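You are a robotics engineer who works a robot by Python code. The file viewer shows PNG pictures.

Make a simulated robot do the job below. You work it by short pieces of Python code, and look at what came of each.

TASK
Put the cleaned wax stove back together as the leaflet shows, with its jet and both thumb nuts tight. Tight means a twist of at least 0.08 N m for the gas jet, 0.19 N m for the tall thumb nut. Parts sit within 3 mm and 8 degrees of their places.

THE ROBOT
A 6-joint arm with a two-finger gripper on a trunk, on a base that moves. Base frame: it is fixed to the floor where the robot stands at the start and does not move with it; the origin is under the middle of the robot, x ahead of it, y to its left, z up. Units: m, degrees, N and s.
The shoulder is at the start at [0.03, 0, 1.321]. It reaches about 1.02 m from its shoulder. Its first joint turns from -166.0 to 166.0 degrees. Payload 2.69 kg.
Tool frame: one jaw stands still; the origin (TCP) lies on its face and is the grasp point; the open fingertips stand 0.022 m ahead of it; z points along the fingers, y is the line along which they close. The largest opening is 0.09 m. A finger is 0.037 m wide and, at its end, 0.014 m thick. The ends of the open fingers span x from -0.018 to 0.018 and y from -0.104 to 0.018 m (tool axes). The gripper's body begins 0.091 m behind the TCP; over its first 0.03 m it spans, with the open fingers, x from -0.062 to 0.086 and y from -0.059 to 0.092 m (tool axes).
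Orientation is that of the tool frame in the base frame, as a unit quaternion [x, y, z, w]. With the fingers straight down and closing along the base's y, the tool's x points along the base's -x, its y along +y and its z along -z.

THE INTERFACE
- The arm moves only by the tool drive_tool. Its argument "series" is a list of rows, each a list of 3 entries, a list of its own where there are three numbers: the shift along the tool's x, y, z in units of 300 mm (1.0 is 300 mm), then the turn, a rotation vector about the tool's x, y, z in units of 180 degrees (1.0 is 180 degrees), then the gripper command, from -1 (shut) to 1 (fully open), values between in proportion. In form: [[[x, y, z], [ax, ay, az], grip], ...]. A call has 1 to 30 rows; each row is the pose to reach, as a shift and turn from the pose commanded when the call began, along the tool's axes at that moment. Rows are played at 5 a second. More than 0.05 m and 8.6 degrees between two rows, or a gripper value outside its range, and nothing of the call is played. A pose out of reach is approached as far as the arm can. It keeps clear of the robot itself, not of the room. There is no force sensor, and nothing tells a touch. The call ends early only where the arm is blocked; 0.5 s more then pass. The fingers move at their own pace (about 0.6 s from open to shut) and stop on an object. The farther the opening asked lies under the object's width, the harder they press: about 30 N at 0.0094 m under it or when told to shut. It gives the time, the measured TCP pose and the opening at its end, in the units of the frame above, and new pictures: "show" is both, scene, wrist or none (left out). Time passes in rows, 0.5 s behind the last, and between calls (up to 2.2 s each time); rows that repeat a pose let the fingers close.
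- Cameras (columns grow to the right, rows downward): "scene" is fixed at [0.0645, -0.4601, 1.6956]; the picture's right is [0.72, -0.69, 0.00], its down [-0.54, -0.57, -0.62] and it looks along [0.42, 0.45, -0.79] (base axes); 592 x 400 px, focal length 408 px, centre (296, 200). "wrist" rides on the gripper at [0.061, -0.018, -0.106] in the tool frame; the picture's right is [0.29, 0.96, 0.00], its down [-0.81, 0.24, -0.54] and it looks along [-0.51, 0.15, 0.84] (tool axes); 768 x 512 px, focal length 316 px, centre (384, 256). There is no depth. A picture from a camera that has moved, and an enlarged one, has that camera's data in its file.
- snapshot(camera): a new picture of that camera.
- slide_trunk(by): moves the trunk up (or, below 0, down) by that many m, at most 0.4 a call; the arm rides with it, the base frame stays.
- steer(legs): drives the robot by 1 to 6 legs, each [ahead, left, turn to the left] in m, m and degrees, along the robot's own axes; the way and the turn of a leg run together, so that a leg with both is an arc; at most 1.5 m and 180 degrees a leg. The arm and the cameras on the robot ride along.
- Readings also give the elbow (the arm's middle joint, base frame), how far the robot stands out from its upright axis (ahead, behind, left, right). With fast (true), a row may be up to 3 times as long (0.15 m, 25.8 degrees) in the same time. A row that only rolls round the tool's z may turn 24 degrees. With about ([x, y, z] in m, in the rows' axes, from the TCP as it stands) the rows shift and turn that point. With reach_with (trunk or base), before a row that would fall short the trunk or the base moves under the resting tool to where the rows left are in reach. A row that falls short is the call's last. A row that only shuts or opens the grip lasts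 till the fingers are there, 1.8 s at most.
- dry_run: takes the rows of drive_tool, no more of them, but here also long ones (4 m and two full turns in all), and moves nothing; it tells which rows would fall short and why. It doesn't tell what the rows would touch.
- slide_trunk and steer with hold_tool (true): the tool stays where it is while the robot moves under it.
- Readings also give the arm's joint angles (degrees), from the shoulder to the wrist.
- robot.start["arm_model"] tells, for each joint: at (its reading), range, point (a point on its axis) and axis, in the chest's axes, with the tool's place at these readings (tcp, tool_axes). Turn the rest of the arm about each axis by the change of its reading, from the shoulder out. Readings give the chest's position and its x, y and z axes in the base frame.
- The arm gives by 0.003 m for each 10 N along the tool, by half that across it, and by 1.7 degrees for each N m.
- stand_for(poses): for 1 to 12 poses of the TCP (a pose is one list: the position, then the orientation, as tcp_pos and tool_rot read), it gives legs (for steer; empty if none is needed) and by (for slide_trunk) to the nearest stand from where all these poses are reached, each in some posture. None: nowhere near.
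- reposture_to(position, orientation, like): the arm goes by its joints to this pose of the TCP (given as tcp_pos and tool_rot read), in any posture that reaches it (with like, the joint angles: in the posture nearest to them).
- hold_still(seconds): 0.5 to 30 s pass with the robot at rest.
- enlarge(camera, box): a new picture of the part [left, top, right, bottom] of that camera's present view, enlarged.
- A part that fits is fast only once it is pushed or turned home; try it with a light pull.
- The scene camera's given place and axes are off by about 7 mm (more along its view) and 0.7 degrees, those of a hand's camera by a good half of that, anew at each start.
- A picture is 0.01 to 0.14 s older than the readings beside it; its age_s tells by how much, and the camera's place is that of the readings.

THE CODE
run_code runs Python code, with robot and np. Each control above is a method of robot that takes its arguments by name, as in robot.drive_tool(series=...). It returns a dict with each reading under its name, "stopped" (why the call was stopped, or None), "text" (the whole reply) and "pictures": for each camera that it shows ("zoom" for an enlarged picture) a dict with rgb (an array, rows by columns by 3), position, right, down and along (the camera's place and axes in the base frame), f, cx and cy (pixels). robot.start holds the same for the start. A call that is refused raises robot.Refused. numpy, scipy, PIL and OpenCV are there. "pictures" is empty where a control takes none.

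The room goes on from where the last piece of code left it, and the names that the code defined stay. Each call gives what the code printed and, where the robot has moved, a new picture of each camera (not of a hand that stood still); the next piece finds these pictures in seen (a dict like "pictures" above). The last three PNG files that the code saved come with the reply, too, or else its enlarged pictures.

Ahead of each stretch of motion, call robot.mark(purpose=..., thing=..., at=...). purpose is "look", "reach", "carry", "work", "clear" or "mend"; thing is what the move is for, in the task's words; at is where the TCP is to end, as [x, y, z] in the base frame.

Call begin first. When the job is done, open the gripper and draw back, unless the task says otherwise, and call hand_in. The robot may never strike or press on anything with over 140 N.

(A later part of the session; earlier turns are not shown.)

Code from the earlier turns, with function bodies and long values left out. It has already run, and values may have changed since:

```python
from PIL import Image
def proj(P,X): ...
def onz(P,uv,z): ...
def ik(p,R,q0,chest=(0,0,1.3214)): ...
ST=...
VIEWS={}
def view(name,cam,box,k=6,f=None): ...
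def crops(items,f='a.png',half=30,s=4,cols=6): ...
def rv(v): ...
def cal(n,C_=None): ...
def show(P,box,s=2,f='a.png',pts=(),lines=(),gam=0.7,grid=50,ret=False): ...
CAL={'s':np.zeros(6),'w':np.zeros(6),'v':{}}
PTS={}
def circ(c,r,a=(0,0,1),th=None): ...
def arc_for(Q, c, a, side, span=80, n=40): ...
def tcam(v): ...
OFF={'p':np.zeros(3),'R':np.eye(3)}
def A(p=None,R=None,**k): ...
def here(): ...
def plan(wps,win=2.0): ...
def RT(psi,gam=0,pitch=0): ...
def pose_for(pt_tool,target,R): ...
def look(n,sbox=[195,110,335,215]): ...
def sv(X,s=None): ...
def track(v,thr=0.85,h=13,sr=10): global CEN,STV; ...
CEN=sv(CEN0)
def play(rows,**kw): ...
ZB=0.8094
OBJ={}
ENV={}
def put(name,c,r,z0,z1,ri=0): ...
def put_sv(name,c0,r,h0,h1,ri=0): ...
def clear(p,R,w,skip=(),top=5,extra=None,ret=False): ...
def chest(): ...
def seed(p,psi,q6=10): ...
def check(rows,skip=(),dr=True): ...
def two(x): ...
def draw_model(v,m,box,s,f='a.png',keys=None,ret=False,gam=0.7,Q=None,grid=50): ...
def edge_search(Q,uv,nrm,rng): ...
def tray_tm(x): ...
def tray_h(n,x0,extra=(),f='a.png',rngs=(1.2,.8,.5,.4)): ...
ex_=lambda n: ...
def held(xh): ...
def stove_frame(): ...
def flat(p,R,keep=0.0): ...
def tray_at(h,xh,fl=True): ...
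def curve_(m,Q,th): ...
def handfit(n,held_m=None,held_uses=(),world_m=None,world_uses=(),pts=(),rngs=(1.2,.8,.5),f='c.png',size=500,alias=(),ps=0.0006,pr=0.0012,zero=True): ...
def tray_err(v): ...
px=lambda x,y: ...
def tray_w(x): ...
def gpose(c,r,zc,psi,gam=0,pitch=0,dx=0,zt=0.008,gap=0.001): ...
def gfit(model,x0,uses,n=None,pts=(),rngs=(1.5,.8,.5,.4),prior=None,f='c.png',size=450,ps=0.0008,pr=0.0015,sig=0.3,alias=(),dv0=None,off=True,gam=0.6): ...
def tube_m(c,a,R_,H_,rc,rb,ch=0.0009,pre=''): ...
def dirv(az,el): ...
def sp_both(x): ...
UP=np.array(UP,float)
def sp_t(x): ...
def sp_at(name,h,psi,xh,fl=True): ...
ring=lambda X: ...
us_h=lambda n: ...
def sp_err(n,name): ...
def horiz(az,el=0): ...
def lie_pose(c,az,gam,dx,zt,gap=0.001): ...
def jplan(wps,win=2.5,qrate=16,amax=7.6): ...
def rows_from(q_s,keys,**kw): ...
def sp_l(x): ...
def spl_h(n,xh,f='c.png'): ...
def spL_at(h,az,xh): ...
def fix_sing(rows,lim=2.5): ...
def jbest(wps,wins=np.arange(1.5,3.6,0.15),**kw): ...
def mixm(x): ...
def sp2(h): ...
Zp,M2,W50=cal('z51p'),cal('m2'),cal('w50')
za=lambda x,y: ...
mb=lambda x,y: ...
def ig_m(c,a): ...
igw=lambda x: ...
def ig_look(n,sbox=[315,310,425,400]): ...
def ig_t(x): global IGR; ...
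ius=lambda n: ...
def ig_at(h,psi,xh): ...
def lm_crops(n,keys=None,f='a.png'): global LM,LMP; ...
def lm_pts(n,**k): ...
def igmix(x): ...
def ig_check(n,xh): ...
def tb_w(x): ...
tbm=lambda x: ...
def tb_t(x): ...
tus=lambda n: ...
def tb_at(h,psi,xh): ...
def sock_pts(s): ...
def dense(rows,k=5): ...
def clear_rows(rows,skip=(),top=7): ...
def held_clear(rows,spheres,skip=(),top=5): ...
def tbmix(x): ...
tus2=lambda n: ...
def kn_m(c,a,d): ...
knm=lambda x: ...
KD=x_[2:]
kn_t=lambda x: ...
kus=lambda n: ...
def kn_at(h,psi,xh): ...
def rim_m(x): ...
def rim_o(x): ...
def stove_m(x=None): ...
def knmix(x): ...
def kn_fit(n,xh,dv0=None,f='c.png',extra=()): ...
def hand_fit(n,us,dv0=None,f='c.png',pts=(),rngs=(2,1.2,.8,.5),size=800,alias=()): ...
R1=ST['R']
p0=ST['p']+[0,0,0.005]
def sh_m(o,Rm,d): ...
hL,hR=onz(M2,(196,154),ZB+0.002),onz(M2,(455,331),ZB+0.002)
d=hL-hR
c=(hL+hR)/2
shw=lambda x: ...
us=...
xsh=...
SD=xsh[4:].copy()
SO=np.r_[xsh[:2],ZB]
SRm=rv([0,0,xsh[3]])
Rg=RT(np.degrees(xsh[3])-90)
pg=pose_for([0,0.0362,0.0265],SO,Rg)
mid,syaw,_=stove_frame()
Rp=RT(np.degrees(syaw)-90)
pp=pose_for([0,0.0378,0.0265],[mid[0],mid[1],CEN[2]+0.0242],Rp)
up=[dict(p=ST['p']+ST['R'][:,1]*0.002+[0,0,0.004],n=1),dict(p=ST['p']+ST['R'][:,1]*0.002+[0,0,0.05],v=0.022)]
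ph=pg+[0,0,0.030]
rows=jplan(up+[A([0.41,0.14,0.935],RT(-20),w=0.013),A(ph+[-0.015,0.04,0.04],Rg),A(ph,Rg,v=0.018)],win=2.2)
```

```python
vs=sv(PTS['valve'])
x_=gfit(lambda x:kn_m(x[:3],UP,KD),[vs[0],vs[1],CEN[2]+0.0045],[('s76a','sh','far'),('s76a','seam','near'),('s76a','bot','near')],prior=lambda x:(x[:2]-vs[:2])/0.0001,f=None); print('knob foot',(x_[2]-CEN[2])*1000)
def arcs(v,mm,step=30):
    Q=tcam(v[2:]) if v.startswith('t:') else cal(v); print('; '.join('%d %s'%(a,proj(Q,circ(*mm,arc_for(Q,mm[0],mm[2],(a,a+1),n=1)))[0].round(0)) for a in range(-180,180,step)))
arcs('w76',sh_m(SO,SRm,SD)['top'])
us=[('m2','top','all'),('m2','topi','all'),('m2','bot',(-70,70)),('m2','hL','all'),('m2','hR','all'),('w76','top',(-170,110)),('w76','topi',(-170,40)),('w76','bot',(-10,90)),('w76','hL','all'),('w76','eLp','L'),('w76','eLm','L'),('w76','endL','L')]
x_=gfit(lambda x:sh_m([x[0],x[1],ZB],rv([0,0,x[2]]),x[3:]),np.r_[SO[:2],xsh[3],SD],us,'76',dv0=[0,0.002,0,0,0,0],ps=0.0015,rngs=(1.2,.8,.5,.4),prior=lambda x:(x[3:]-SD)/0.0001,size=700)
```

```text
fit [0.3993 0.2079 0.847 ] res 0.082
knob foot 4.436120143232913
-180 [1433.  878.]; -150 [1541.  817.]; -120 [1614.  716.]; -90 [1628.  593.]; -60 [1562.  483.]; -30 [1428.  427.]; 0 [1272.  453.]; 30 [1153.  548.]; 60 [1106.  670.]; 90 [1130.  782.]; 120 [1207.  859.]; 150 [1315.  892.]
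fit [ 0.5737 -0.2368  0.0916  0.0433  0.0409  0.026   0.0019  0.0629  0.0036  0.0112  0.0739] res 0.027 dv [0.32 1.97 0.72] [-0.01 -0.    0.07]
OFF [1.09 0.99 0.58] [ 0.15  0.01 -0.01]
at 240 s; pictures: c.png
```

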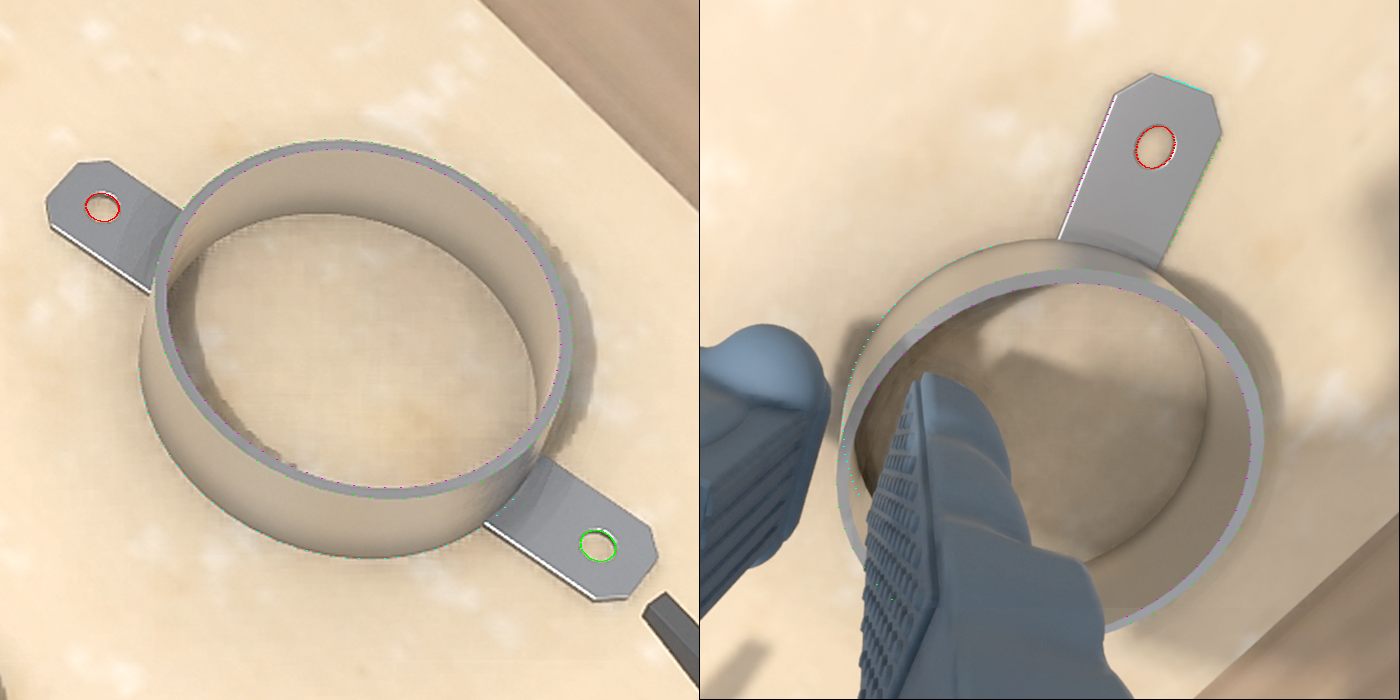

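```python
SO=np.r_[x_[:2],ZB]; SRm=rv([0,0,x_[2]]); SD=x_[3:].copy(); Rg=RT(np.degrees(x_[2])-90); pg=pose_for([0,0.0350,0.0262],SO,Rg)
rows=plan([A(pg+[0,0,0.024],Rg,v=0.005),A(pg,Rg,v=0.008)]); check(rows,dr=False); play(rows); look('77',[330,200,440,300])
SRT=Rg.T@SRm
sh_t=lambda x:sh_m(x[:3],rv(x[3:6])@SRT,SD)
def shus(n): v='t:w'+n; return [(v,'top',(-150,50)),(v,'topi',(-150,35)),(v,'bot',(-10,50)),(v,'boti',(-170,-100)),(v,'hL','all'),(v,'eLp','L'),(v,'eLm','L'),(v,'endL','L')]
xh=gfit(sh_t,[0,0.035,0.0262,0,0,0],shus('77'),rngs=(2,1.2,.8,.5),size=800); print(np.degrees(xh[3:]))
```

```text
7 rows; q min [25. 49.  0. 99. -1. 28. 60.] max [ 25.  52.   0. 100.  -0.  31.  60.] end [25. 52.  0. 99. -1. 28. 60.] max step [0. 1. 0. 0. 0. 1. 0.] err 0.0
path: shield/fixed 1.9 @3.0  board/fixed 3.7 @7.0  table/fixed 15.4 @7.0  cap/back 31.2 @7.0  sup1/box 50.6 @7.0  sup0/back 58.1 @7.0  sup2/box 63.2 @7.0
t 241.6 tcp [ 0.5374 -0.2429  0.836 ] yaw -84.9 open 0.0128 | meas-cmd mm [-0.4 -1.9  1. ] deg [ 0.4  -0.06 -0.15] q [25.7, 52.7, 0.0, 99.0, 0.3, 28.2, 58.9] 
fit [ 0.0006  0.0358  0.0273 -0.     -0.0041  0.    ] res 0.028
[-0.0022 -0.2347  0.0011]
at 242 s; pictures: scene, wrist, c.png
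```

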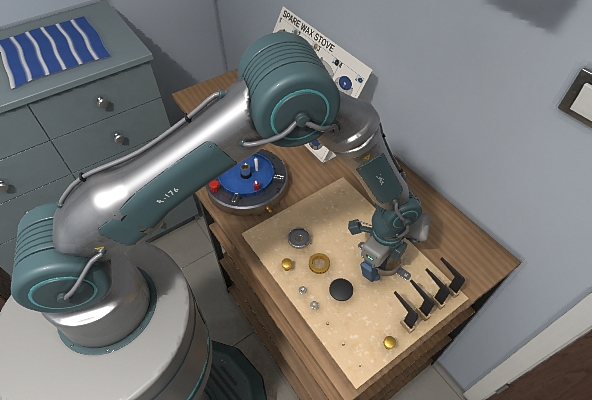

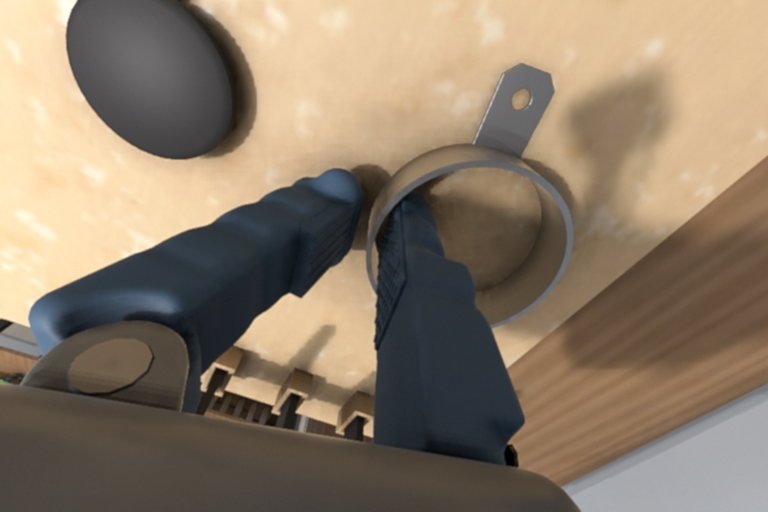

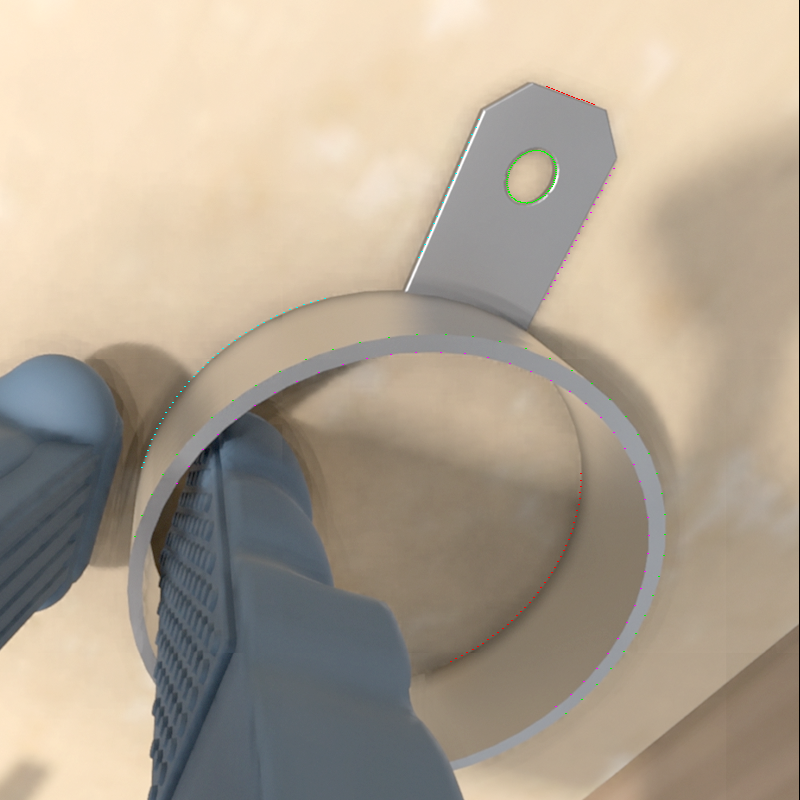

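```python
R1=ST['R']; p1=ST['p']+[0,0,-0.0015]-R1[:,1]*0.0008
play([(p1,R1,0.009),(p1,R1,0.005),(p1,R1,0.0),(p1,R1,0.0)])
robot.mark(purpose='carry',thing='wind shield',at=[float(v) for v in pp])
play(plan([dict(p=p1+[0,0,0.008],v=0.006),dict(p=p1+[0,0.003,0.025],v=0.012)],win=1.5))
look('78',[330,200,440,300]); xh=gfit(sh_t,xh+[0,0.001,-0.001,0,0,0],shus('78'),rngs=(2.5,1.5,.8,.5),size=800); print(np.degrees(xh[3:]))
CAL['v']['w78']=CAL['v']['w76'].copy(); draw_model('s78',sh_t(xh),[100,150,560,560],2.2,'a.png',Q=tcam('s78'))
```

```text
t 242.8 tcp [ 0.5351 -0.2434  0.8343] yaw -85.0 open 0.005 | meas-cmd mm [-1.9 -2.3  0.8] deg [ 0.08 -0.24 -0.23] q [25.6, 52.8, 0.0, 99.4, 0.2, 27.3, 59.1] 
t 244.2 tcp [ 0.5372 -0.2406  0.8607] yaw -84.9 open 0.005 | meas-cmd mm [ 0.2 -2.5  2.2] deg [ 0.08 -0.08 -0.15] q [25.3, 49.7, 0.0, 100.4, 0.0, 29.6, 59.5] 
fit [-0.0006  0.0392  0.0276 -0.0155 -0.0369 -0.0525] res 0.058
[-0.8852 -2.1116 -3.0079]
at 244 s; pictures: scene, wrist, c.png, a.png
```

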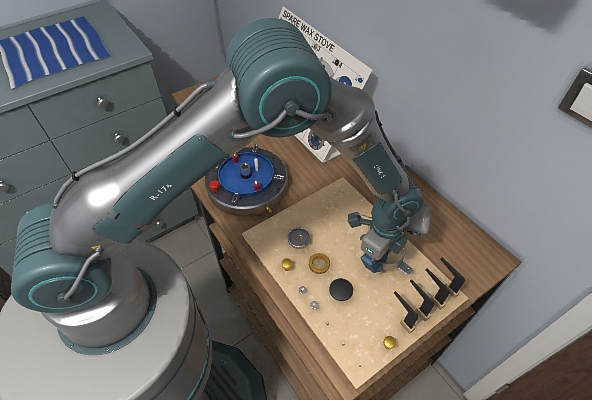

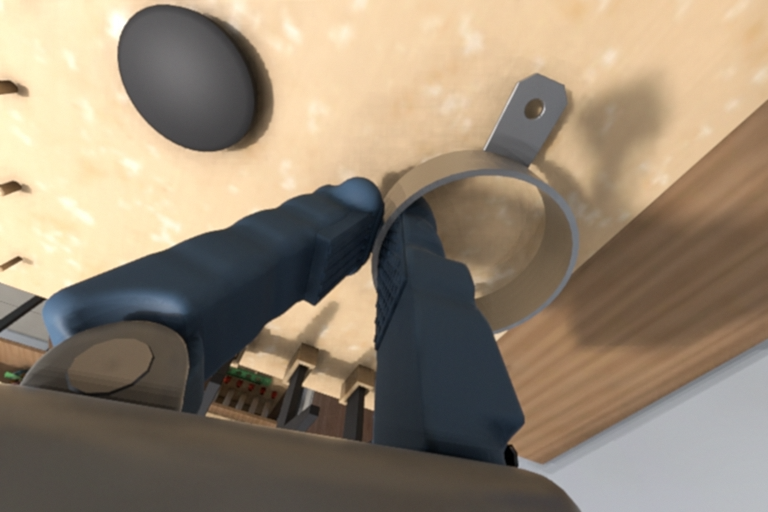

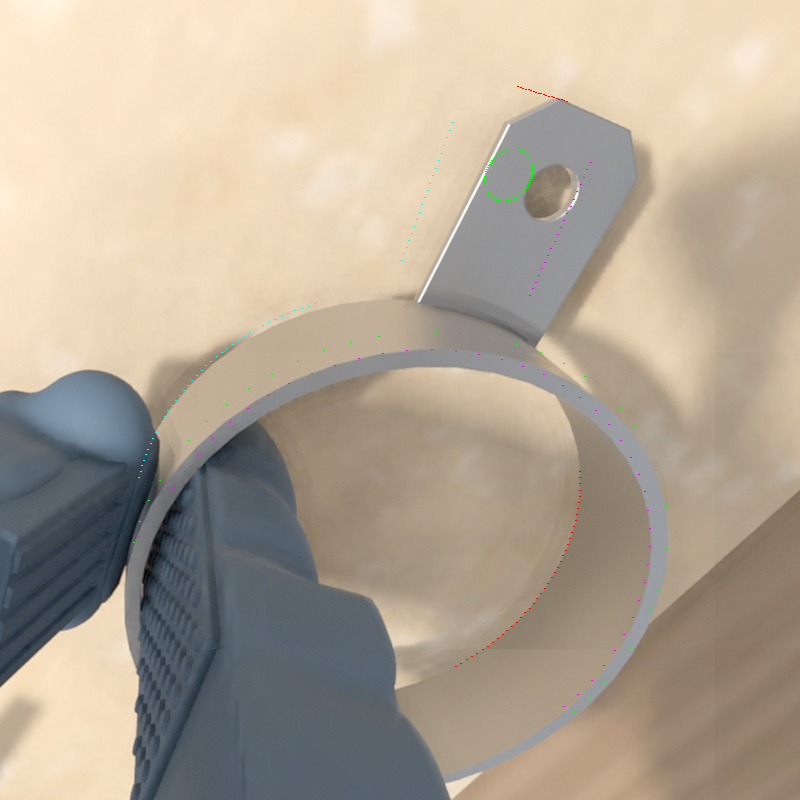

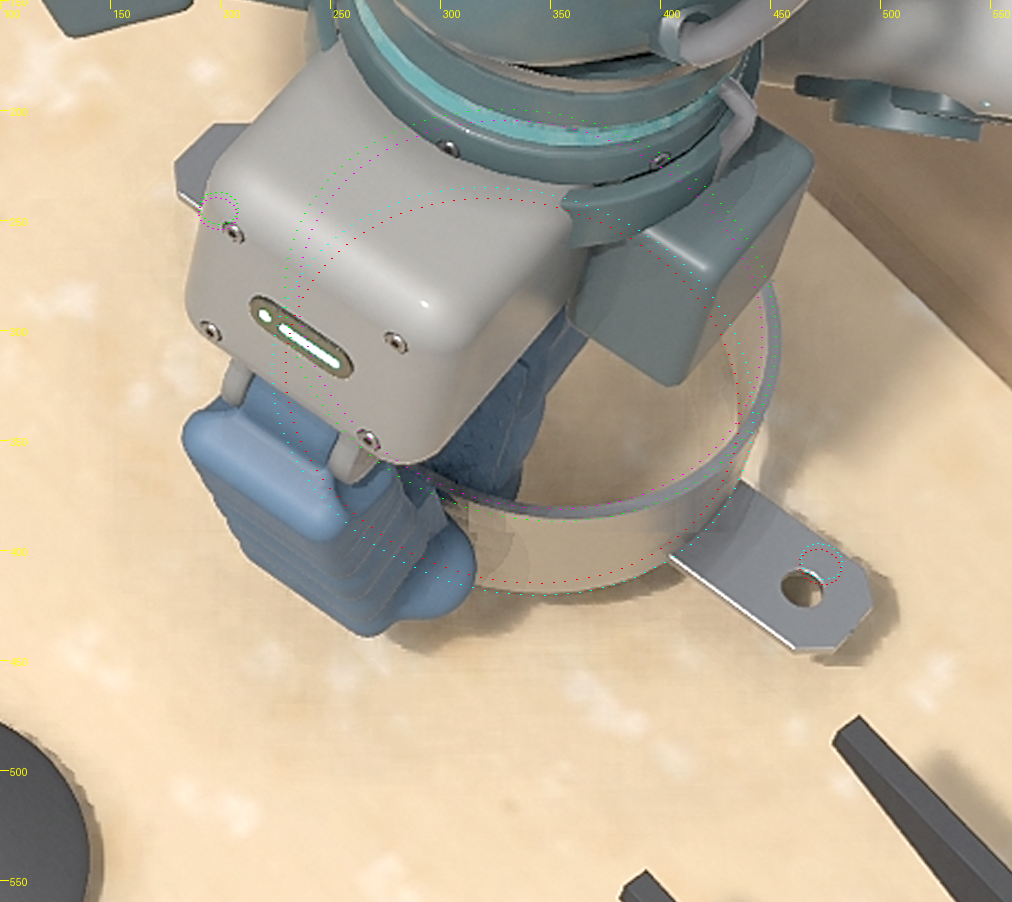

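```python
pts=[('t:w78',lambda x:sh_t(x)['hL'][0],(534.5*3+1,108*3+1)),('t:s78',lambda x:sh_t(x)['hR'][0],(464.3,417))]
x1=gfit(sh_t,[0,0.039,0.0255,0,0,0.02],[],pts=pts,rngs=(1,),prior=lambda x:[(x[2]-0.0255)/0.0005,x[3]/0.005,x[4]/0.005],f=None)
xh=gfit(sh_t,x1,shus('78'),rngs=(1.5,1,.6,.4),size=800); print(np.degrees(xh[3:]))
draw_model('s78',sh_t(xh),[100,150,560,560],2.2,'a.png',Q=tcam('s78'))
```

```text
fit [-0.0006  0.0386  0.0255 -0.      0.0003  0.045 ] res 0.000
  pts [[-0.0, 0.0], [-0.0, -0.0]]
fit [-0.0009  0.0384  0.0255  0.0094 -0.0007  0.0447] res 0.031
[ 0.5393 -0.0382  2.562 ]
at 244 s; pictures: c.png, a.png
```

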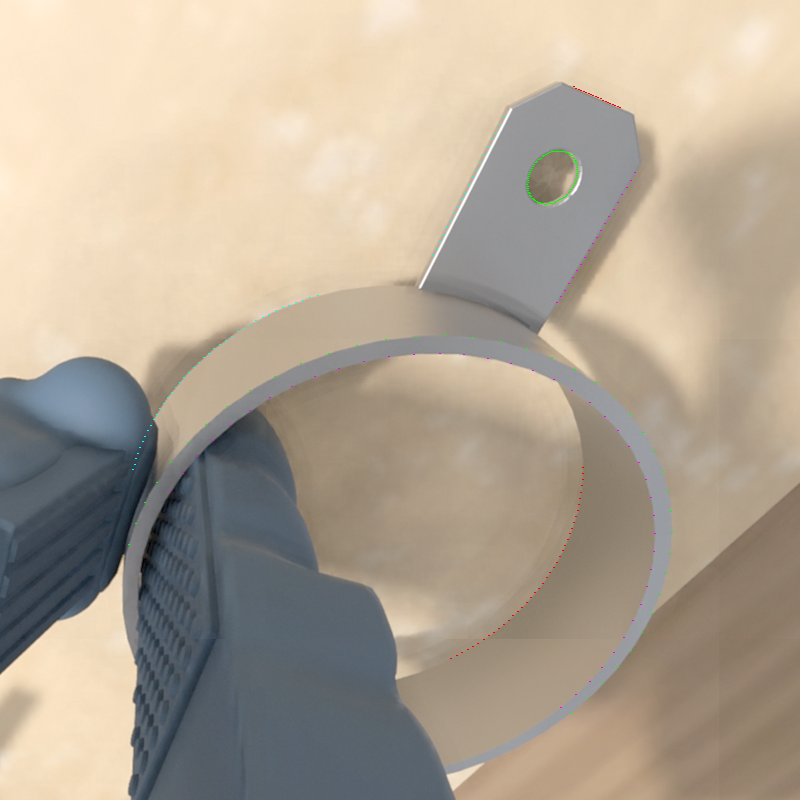

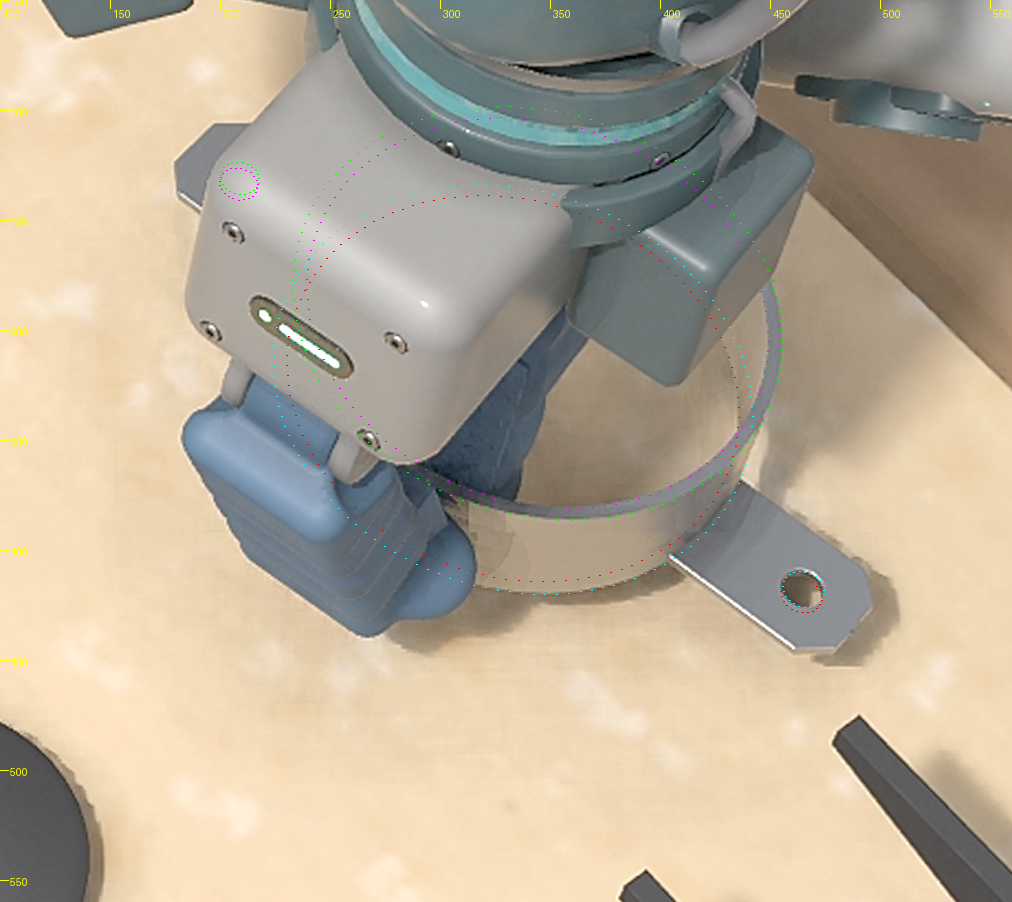

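```python
ENV.pop('shield',None)
def sh_at(h,xh):
    """shield's underside h above the stove top"""
    mid,syaw,_=stove_frame(); R=rv([0,0,syaw])@(rv(xh[3:6])@SRT).T
    return pose_for(xh[:3],[mid[0],mid[1],CEN[2]+h],R),R
OFF['p']=np.array([-0.0003,-0.0008,0.0008]); OFF['R']=np.eye(3)
ph,Rh=sh_at(0.059,xh)
Rs=rv(xh[3:6])@SRT
HS=np.array([[*(xh[:3]+Rs@[0.0422*np.cos(a),0.0422*np.sin(a),0.0012]),0.0012] for a in np.linspace(0,6.28,60)]+[[*(xh[:3]+Rs@[x,s*y,0.001]),0.001] for s in (1,-1) for x in (-0.01,-0.005,0.005,0.01) for y in np.linspace(0.045,0.073,6)])
rows=jplan([A([0.53,-0.19,0.91],RT(-87),v=0.035),A([0.49,0.02,0.948],RT(-97)),A(ph+[0,-0.02,0.018],Rh),A(ph,Rh,v=0.015)],win=2.5); check(rows); held_clear(rows,HS)
play(rows); look('79'); track('s79'); CAL['v']['w79']=np.zeros(6)
show('w79',[0,0,2304,1536],0.6,'a.png',grid=200); show('s79',[0,0,840,630],1.5,'b.png',grid=100); lm_crops('79',['studL'],f='c.png')
```

```text
15 rows, max turn 2.3 q min [-25.  31.   0. 101.  -1.  26.  61.] max [ 25.  49.   0. 122.  -0.  31. 125.] end [-25.  34.   0. 119.  -1.  26. 125.]
15 rows; q min [-25.  31.   0. 101.  -1.  26.  61.] max [ 25.  49.   0. 122.  -0.  31. 125.] end [-25.  34.   0. 119.  -1.  26. 125.] max step [6. 3. 0. 3. 0. 1. 7.] err 0.0
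path: board/fixed 27.6 @0.2  tube/fixed 32.0 @15.0  table/fixed 39.3 @0.2  studR/fixed 40.0 @11.8  jet/fixed 42.3 @15.0  collar/fixed 50.7 @15.0  cap/bump 51.8 @0.2
every row is in reach
held: ignel 9.1 @15.0  ign 13.3 @15.0  studL 19.1 @15.0  studR 19.1 @15.0  board 24.3 @0.2
t 248.3 tcp [0.454  0.196  0.9273] yaw -98.4 open 0.005 | meas-cmd mm [ 0.4 -1.5  1.4] deg [-0.06  0.14  0.14] q [-25.0, 34.3, 0.0, 119.6, -0.6, 25.5, 123.9] 
stove shift mm [ -8.72 -21.38] turn deg -3.05 22 feat, res 0.23
at 248 s; pictures: scene, wrist, a.png, b.png, c.png
```

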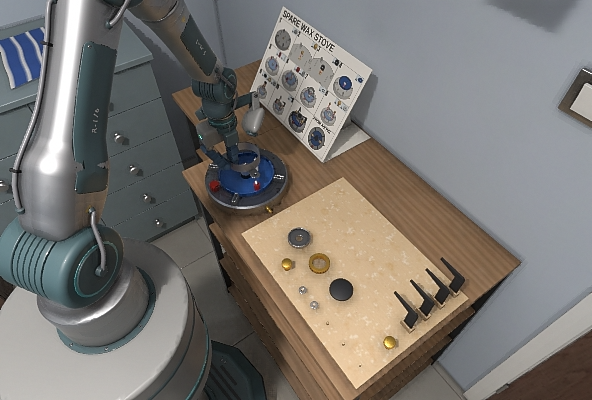

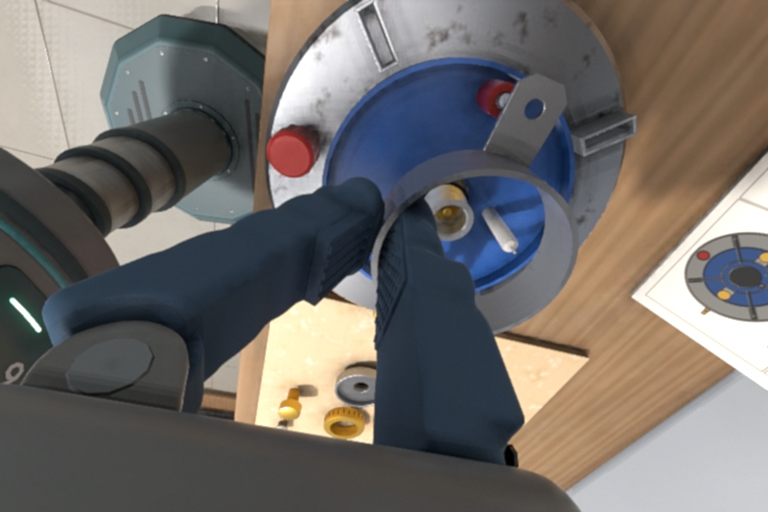

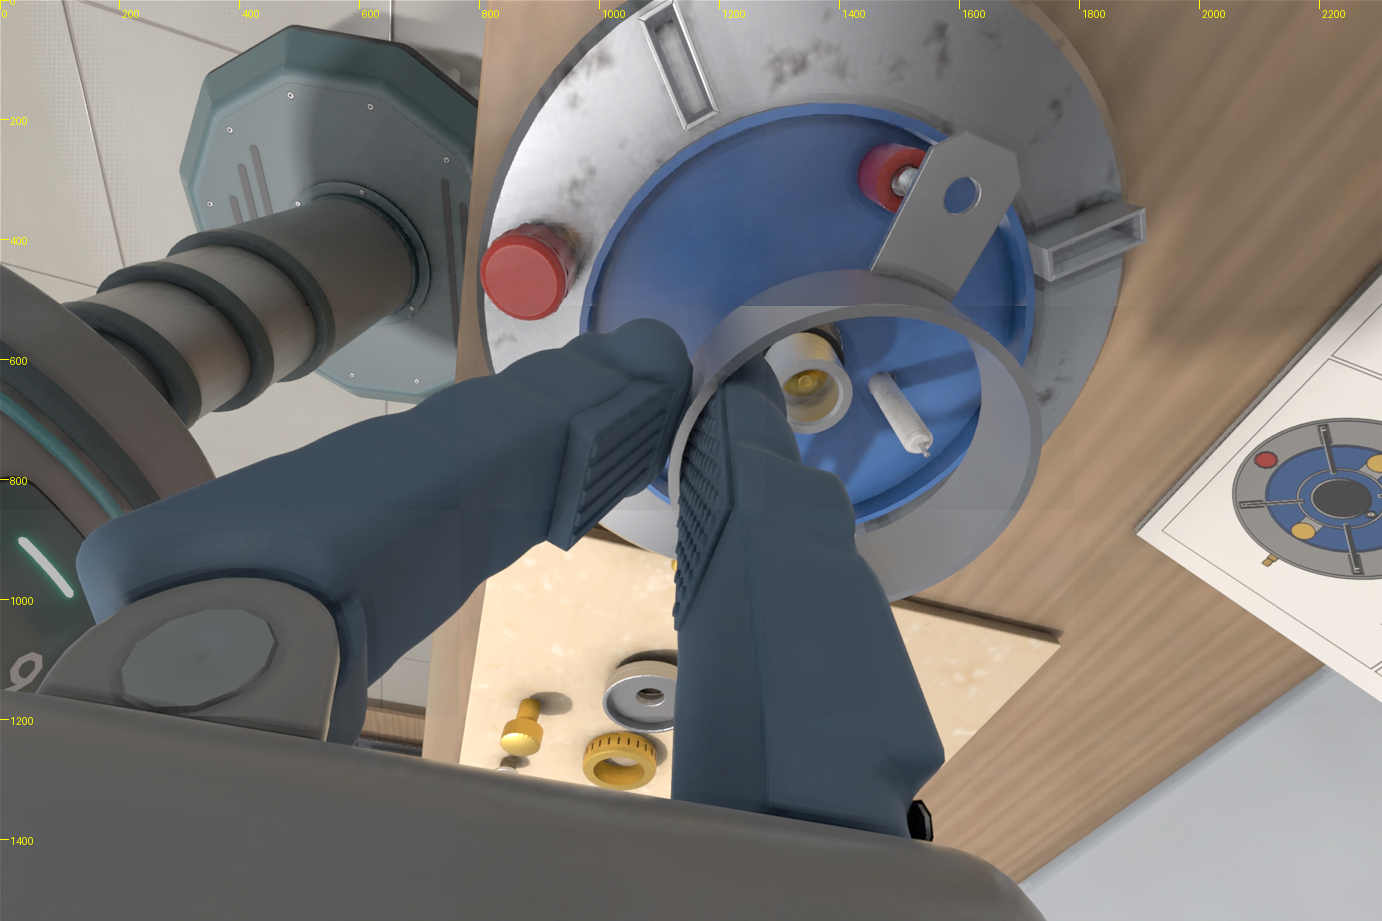

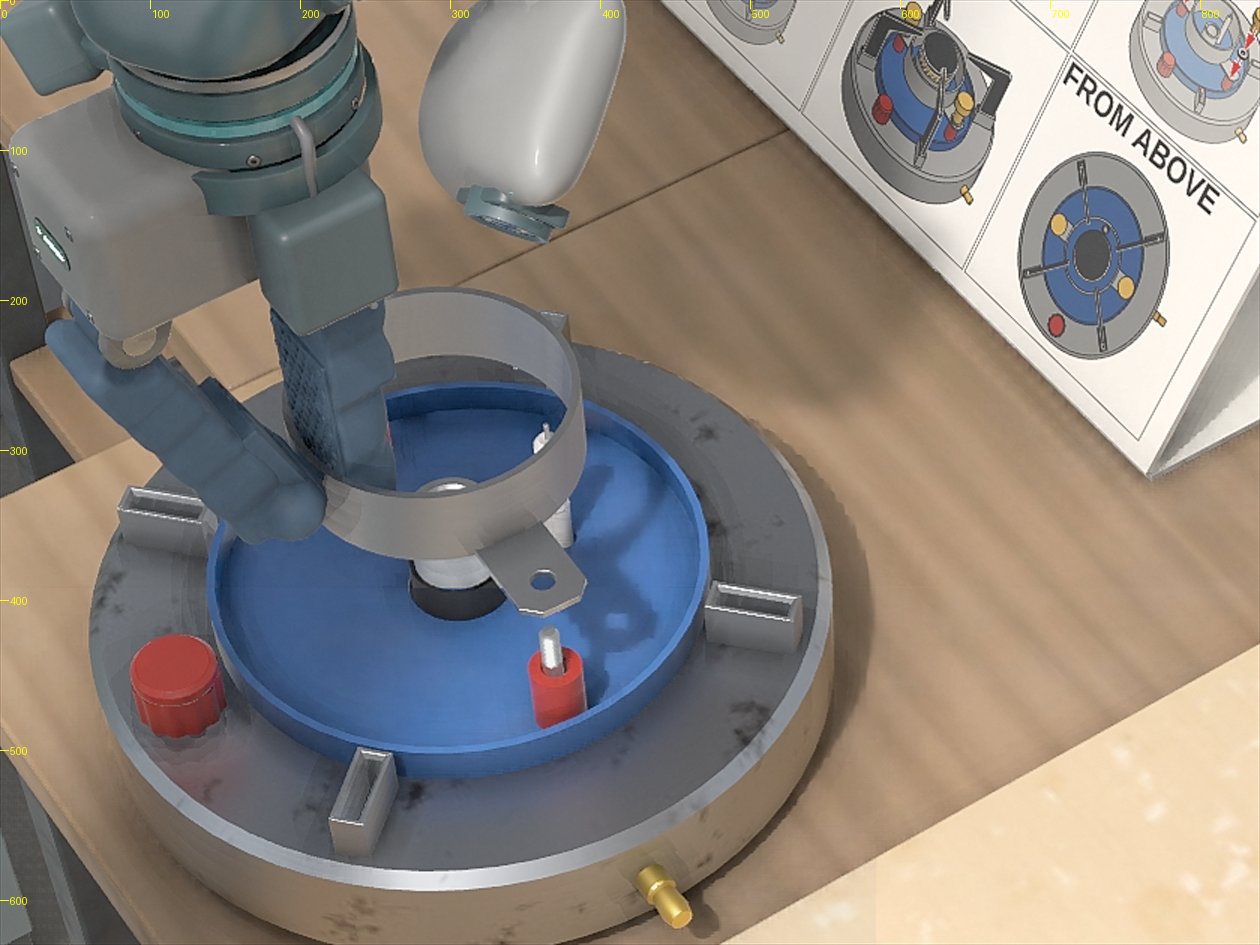

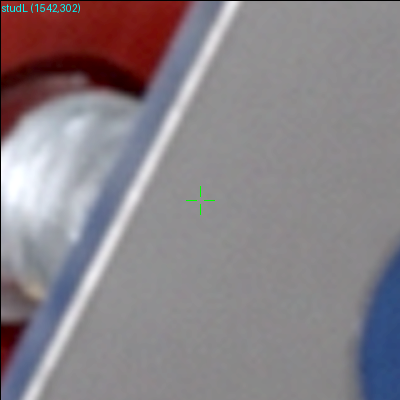

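```python
def shmix(x): return {**stove_m(),**{'h'+k:v for k,v in sh_t(x).items()}}
arcs('w79',stove_m()['r1']); arcs('t:s79',sh_t(xh)['top'])
def sh_fit(n,xh,dv0=None,extra=(),pts=(),f='c.png'):
    w='w'+n; s='t:s'+n
    us=[(a,'h'+b,c) for a,b,c in shus(n)]+[(s,'htop',(-30,170)),(s,'hbot',(-40,5)),(s,'hhR','all'),(s,'heRp','L'),(s,'heRm','L'),(w,'r1',(-110,-10)),(w,'r1',(20,110)),(w,'ttop',(-10,80)),(w,'ttopi',(-10,80)),(w,'tbtop',(-150,20))]+list(extra)
    x=gfit(shmix,xh,us,n,dv0=dv0,pts=pts,rngs=(1.5,1,.6,.4),size=600,f=f,ps=0.0012,pr=0.001)
    p,R=cal(w)['tool']; m_=sh_t(x)
    for a,b in (('hbL','studL'),('hbR','studR')): print(b,((p+R@m_[a][0]-sv(PTS[b]))*1000).round(2))
    return x
xh2=sh_fit('79',xh)
crops([('studR','s79',proj(cal('s79'),sv(PTS['studR']))),('jet','w79',proj(cal('w79'),CEN+[0,0,0.0265]))],half=25,s=10)
```

```text
-180 [1461.  924.]; -150 [1659.  814.]; -120 [1815.  618.]; -90 [1872.  344.]; -60 [1755.   60.]; -30 [1450.  -93.]; 0 [1090.   -7.]; 30 [859. 254.]; 60 [811. 540.]; 90 [898. 762.]; 120 [1059.  899.]; 150 [1254.  951.]
-180 [278. 192.]; -150 [231. 207.]; -120 [198. 236.]; -90 [189. 273.]; -60 [206. 306.]; -30 [247. 328.]; 0 [299. 331.]; 30 [348. 314.]; 60 [380. 283.]; 90 [387. 247.]; 120 [368. 214.]; 150 [328. 194.]
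fit [-0.001   0.0384  0.0255  0.0134 -0.0025  0.0485] res 0.035 dv [ 0.03  1.09 -0.89] [ 0.01  0.01 -0.01]
OFF [ 0.41 -0.19  0.58] [-0.04  0.13  0.23]
studL [ 0.71  0.66 18.72]
studR [ 0.69  0.81 19.18]
at 248 s; pictures: c.png, a.png
```

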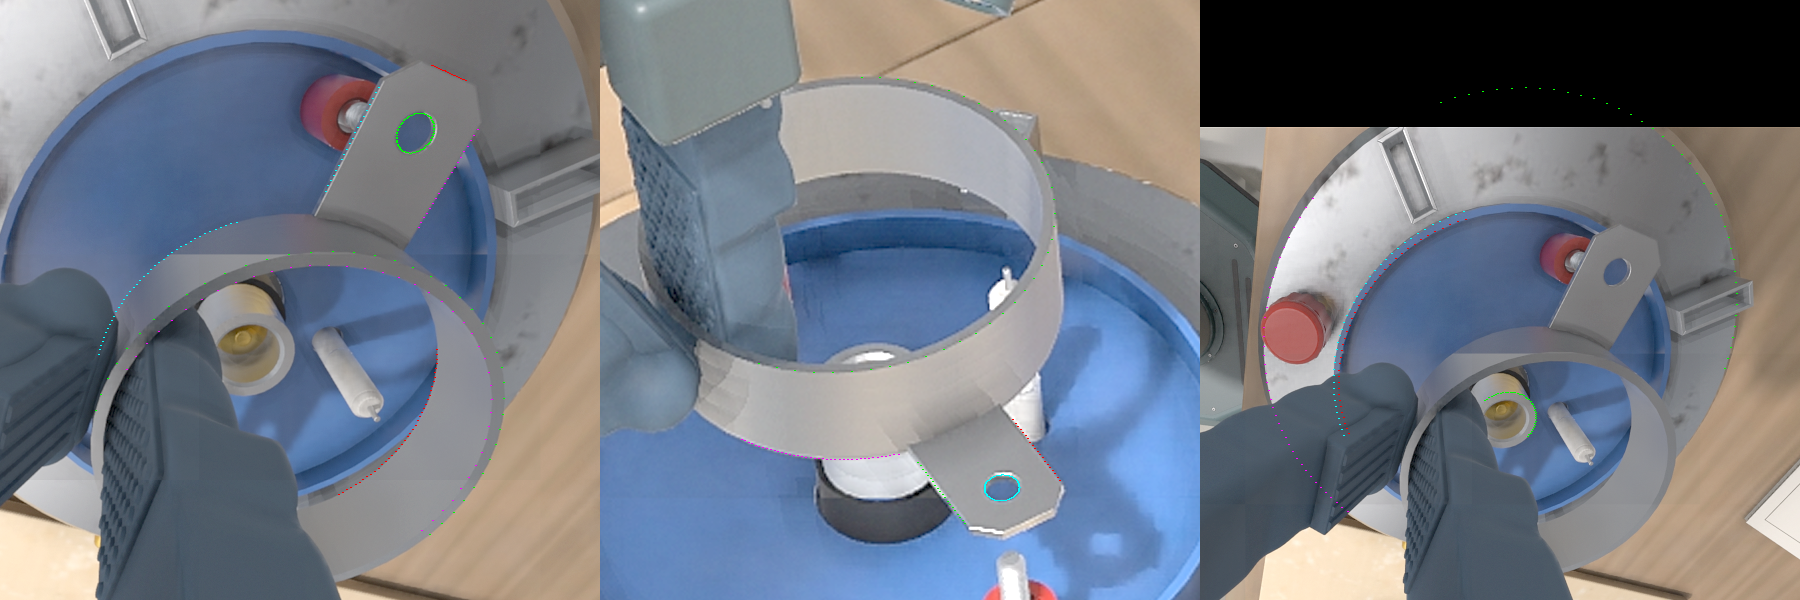

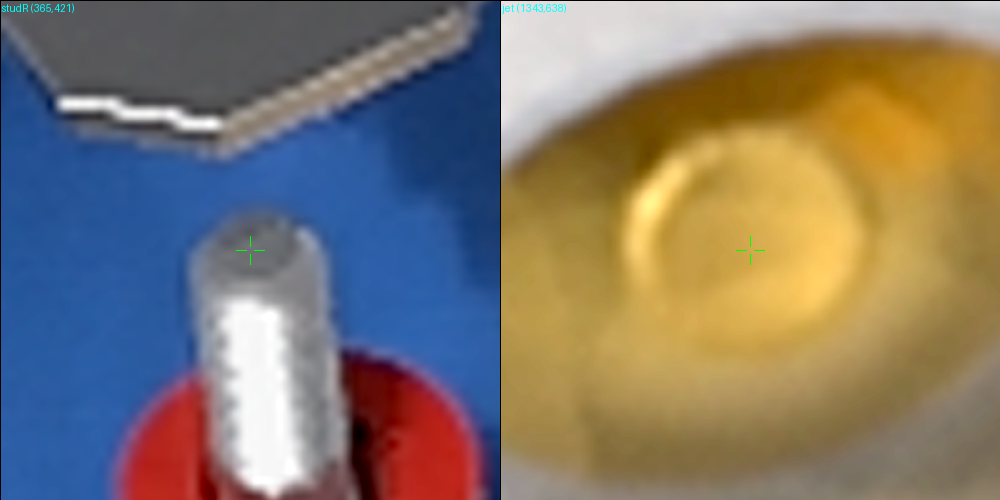

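```python
import inspect
xh=xh2
p,R=sh_at(0.042,xh)
print(p,here()[0],p-here()[0])
rows=plan([A(p,R,v=0.012)],win=1.0)
check(rows,skip=tuple(ENV.keys()))
robot.mark(purpose='carry',thing='wind shield',at=list(map(float,sh_at(0.0242,xh)[0])))
play(rows)
look('80'); track('s80'); xh3=sh_fit('80',xh,dv0=CAL['v']['w79'])
```

```text
[0.4531 0.1965 0.9096] [0.454  0.1973 0.9265] [-0.0009 -0.0008 -0.0169]
3 rows; q min [-25.  35.   0. 120.  -1.  23. 125.] max [-25.  36.   0. 120.  -1.  25. 125.] end [-25.  36.   0. 120.  -1.  23. 125.] max step [0. 1. 0. 0. 0. 1. 0.] err 0.0
path: 
every row is in reach
t 249.1 tcp [0.4523 0.1938 0.9095] yaw -98.2 open 0.005 | meas-cmd mm [-0.4 -2.9  0.5] deg [-0.21 -0.13  0.37] q [-25.1, 36.3, 0.0, 120.2, -1.5, 22.4, 124.8] 
stove shift mm [ -8.57 -21.41] turn deg -3.12 19 feat, res 0.21
fit [-0.0009  0.0383  0.0255  0.0139 -0.0003  0.0493] res 0.034 dv [ 0.61  1.48 -0.49] [ 0.    0.   -0.01]
OFF [-0.   -0.59 -0.27] [-0.18 -0.13  0.25]
studL [-0.54 -0.4   1.64]
studR [-0.42 -0.27  1.65]
at 249 s; pictures: scene, wrist, c.png
```

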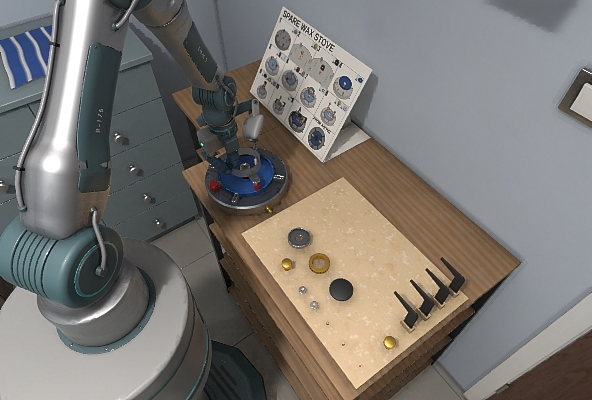

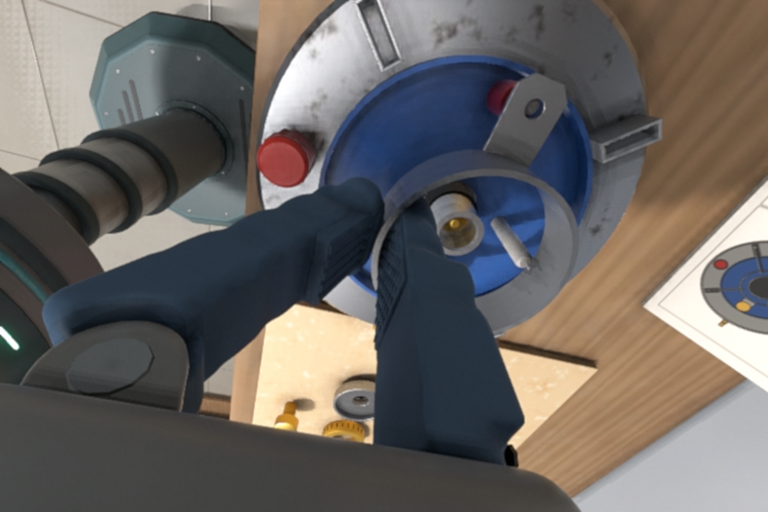

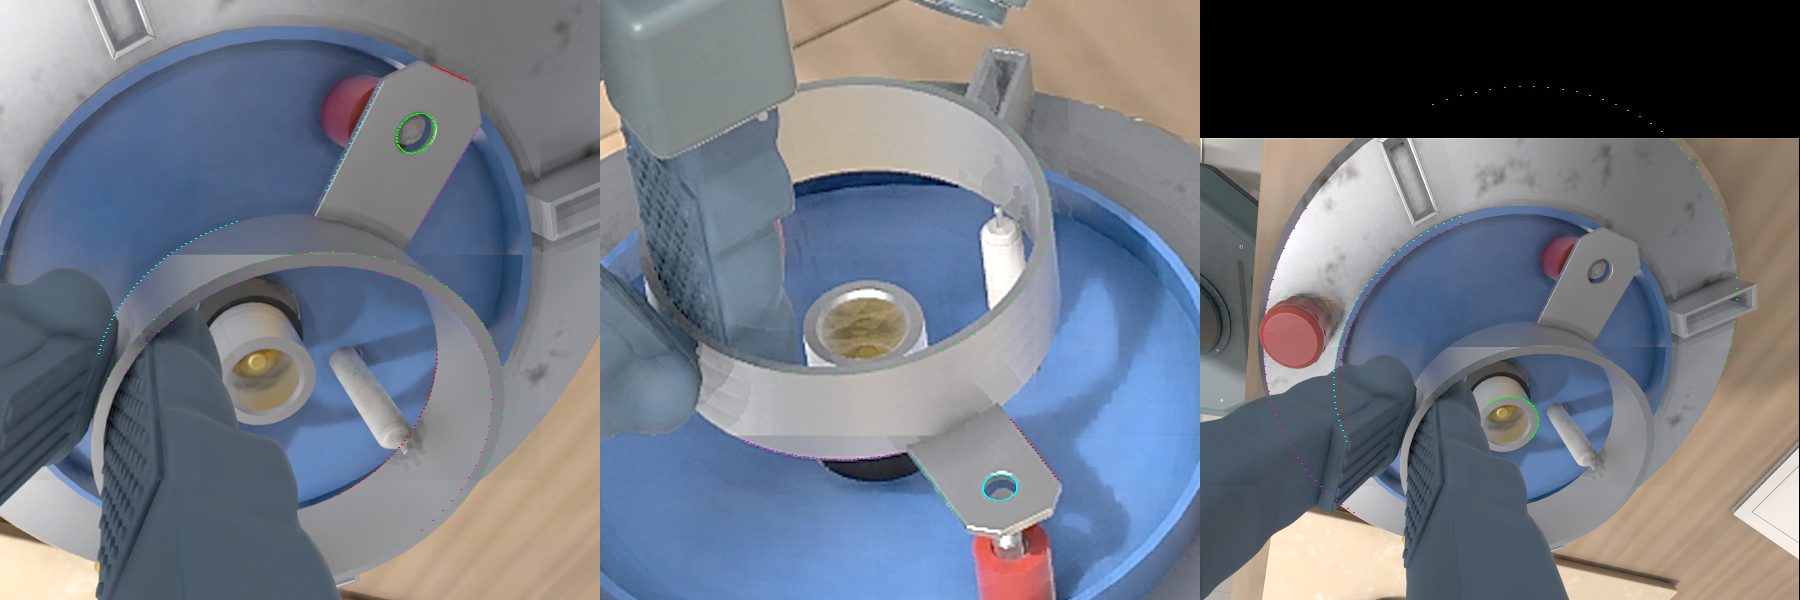

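```python
xh=xh3
p,R=sh_at(0.0242,xh); p1,_=sh_at(0.037,xh)
print(p-here()[0])
rows=plan([A(p1,R,v=0.005),A(p,R,v=0.008)],win=1.0)
check(rows,skip=tuple(ENV.keys()))
play(rows)
look('81'); track('s81')
def sh_fit2(n,xh,dv0=None,f='c.png'):
    return sh_fit(n,xh,dv0=dv0,f=f)
xh4=sh_fit('81',xh,dv0=CAL['v']['w80'])
```

```text
[ 0.0006  0.0004 -0.017 ]
4 rows; q min [-25.  37.   0. 119.  -1.  22. 124.] max [-25.  39.   0. 120.  -1.  23. 125.] end [-25.  39.   0. 119.  -1.  22. 125.] max step [0. 1. 0. 0. 0. 1. 0.] err 0.0
path: 
every row is in reach
t 250.2 tcp [0.4533 0.1949 0.891 ] yaw -98.2 open 0.005 | meas-cmd mm [-0.  -2.1 -1.1] deg [-0.22 -0.39  0.41] q [-25.1, 38.6, 0.0, 119.9, -1.6, 20.5, 125.0] 
stove shift mm [ -8.67 -21.46] turn deg -3.02 18 feat, res 0.30
fit [-0.0009  0.0382  0.0253  0.014  -0.0011  0.0488] res 0.035 dv [-0.01  1.06  0.55] [-0.   -0.   -0.01]
OFF [ 0.2  -0.39 -0.27] [-0.18 -0.38  0.35]
studL [  0.31   0.28 -15.17]
studR [  0.41   0.41 -15.08]
at 250 s; pictures: scene, wrist, c.png
```

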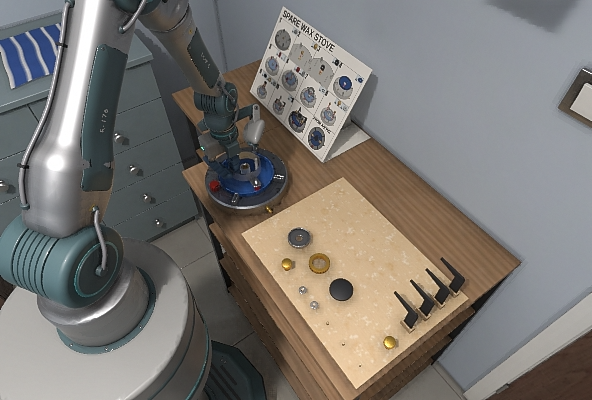

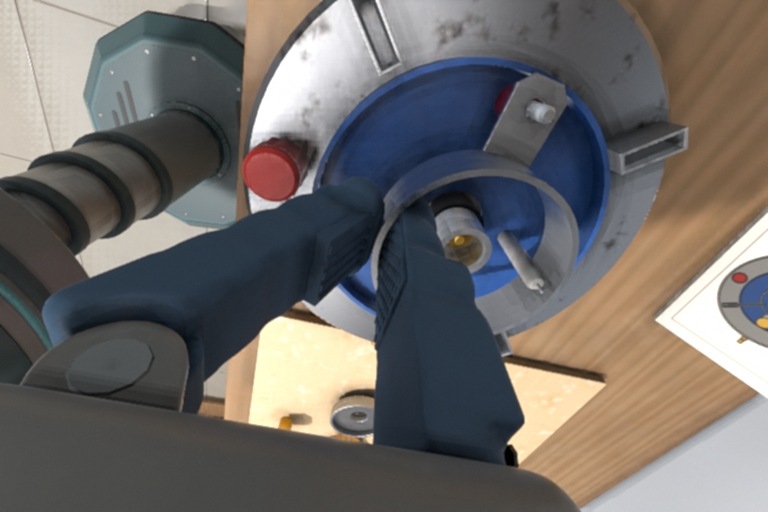

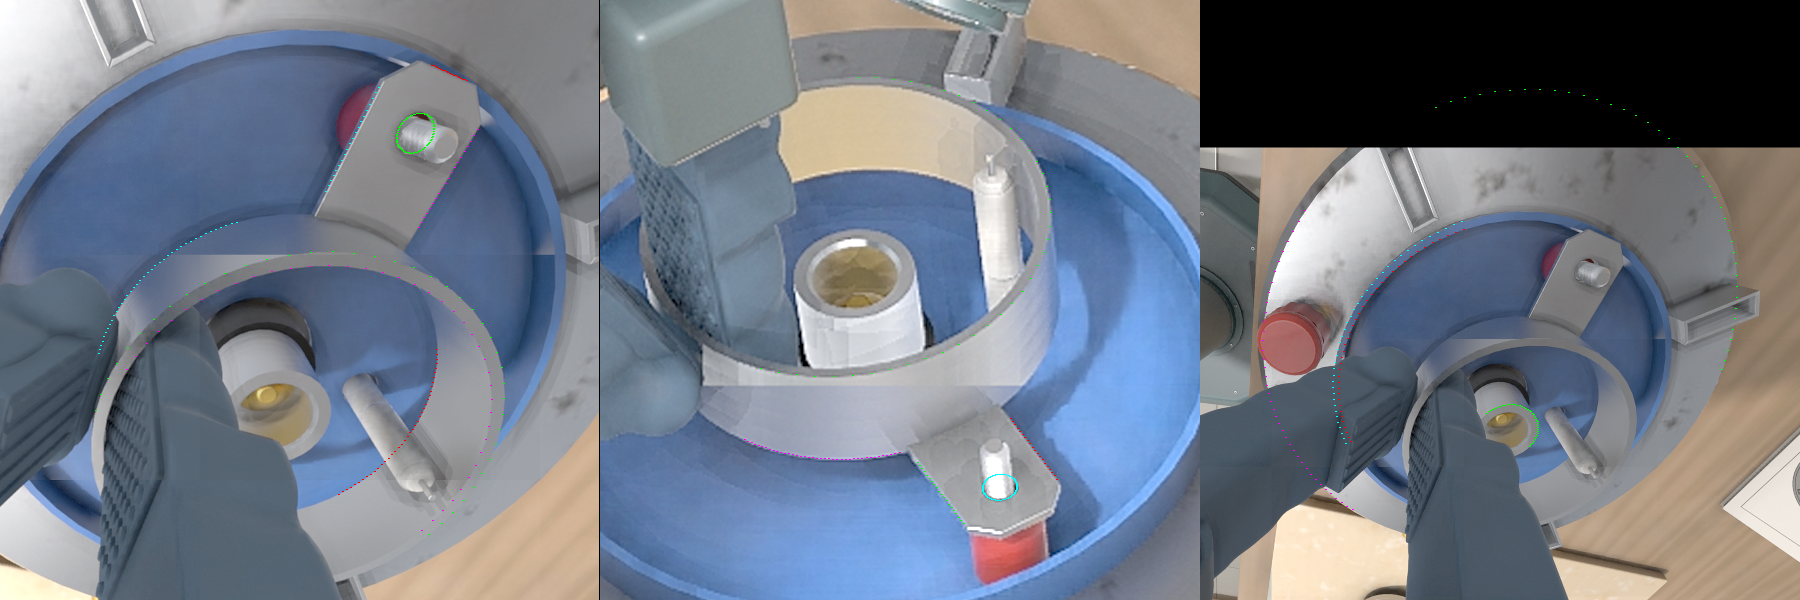

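```python
view('m4','scene',[270,235,370,335],6)
Image.fromarray(VIEWS['m4']['rgb']).save('a.png')
Image.fromarray(VIEWS['z51p']['rgb']).save('b.png')
print(VIEWS['z51p']['rgb'].shape,VIEWS['m4']['rgb'].shape)
Image.fromarray(VIEWS['L2']['rgb']).save('c.png')
```

```text
(900, 1200, 3) (600, 600, 3)
at 250 s; pictures: a.png, b.png, c.png
```

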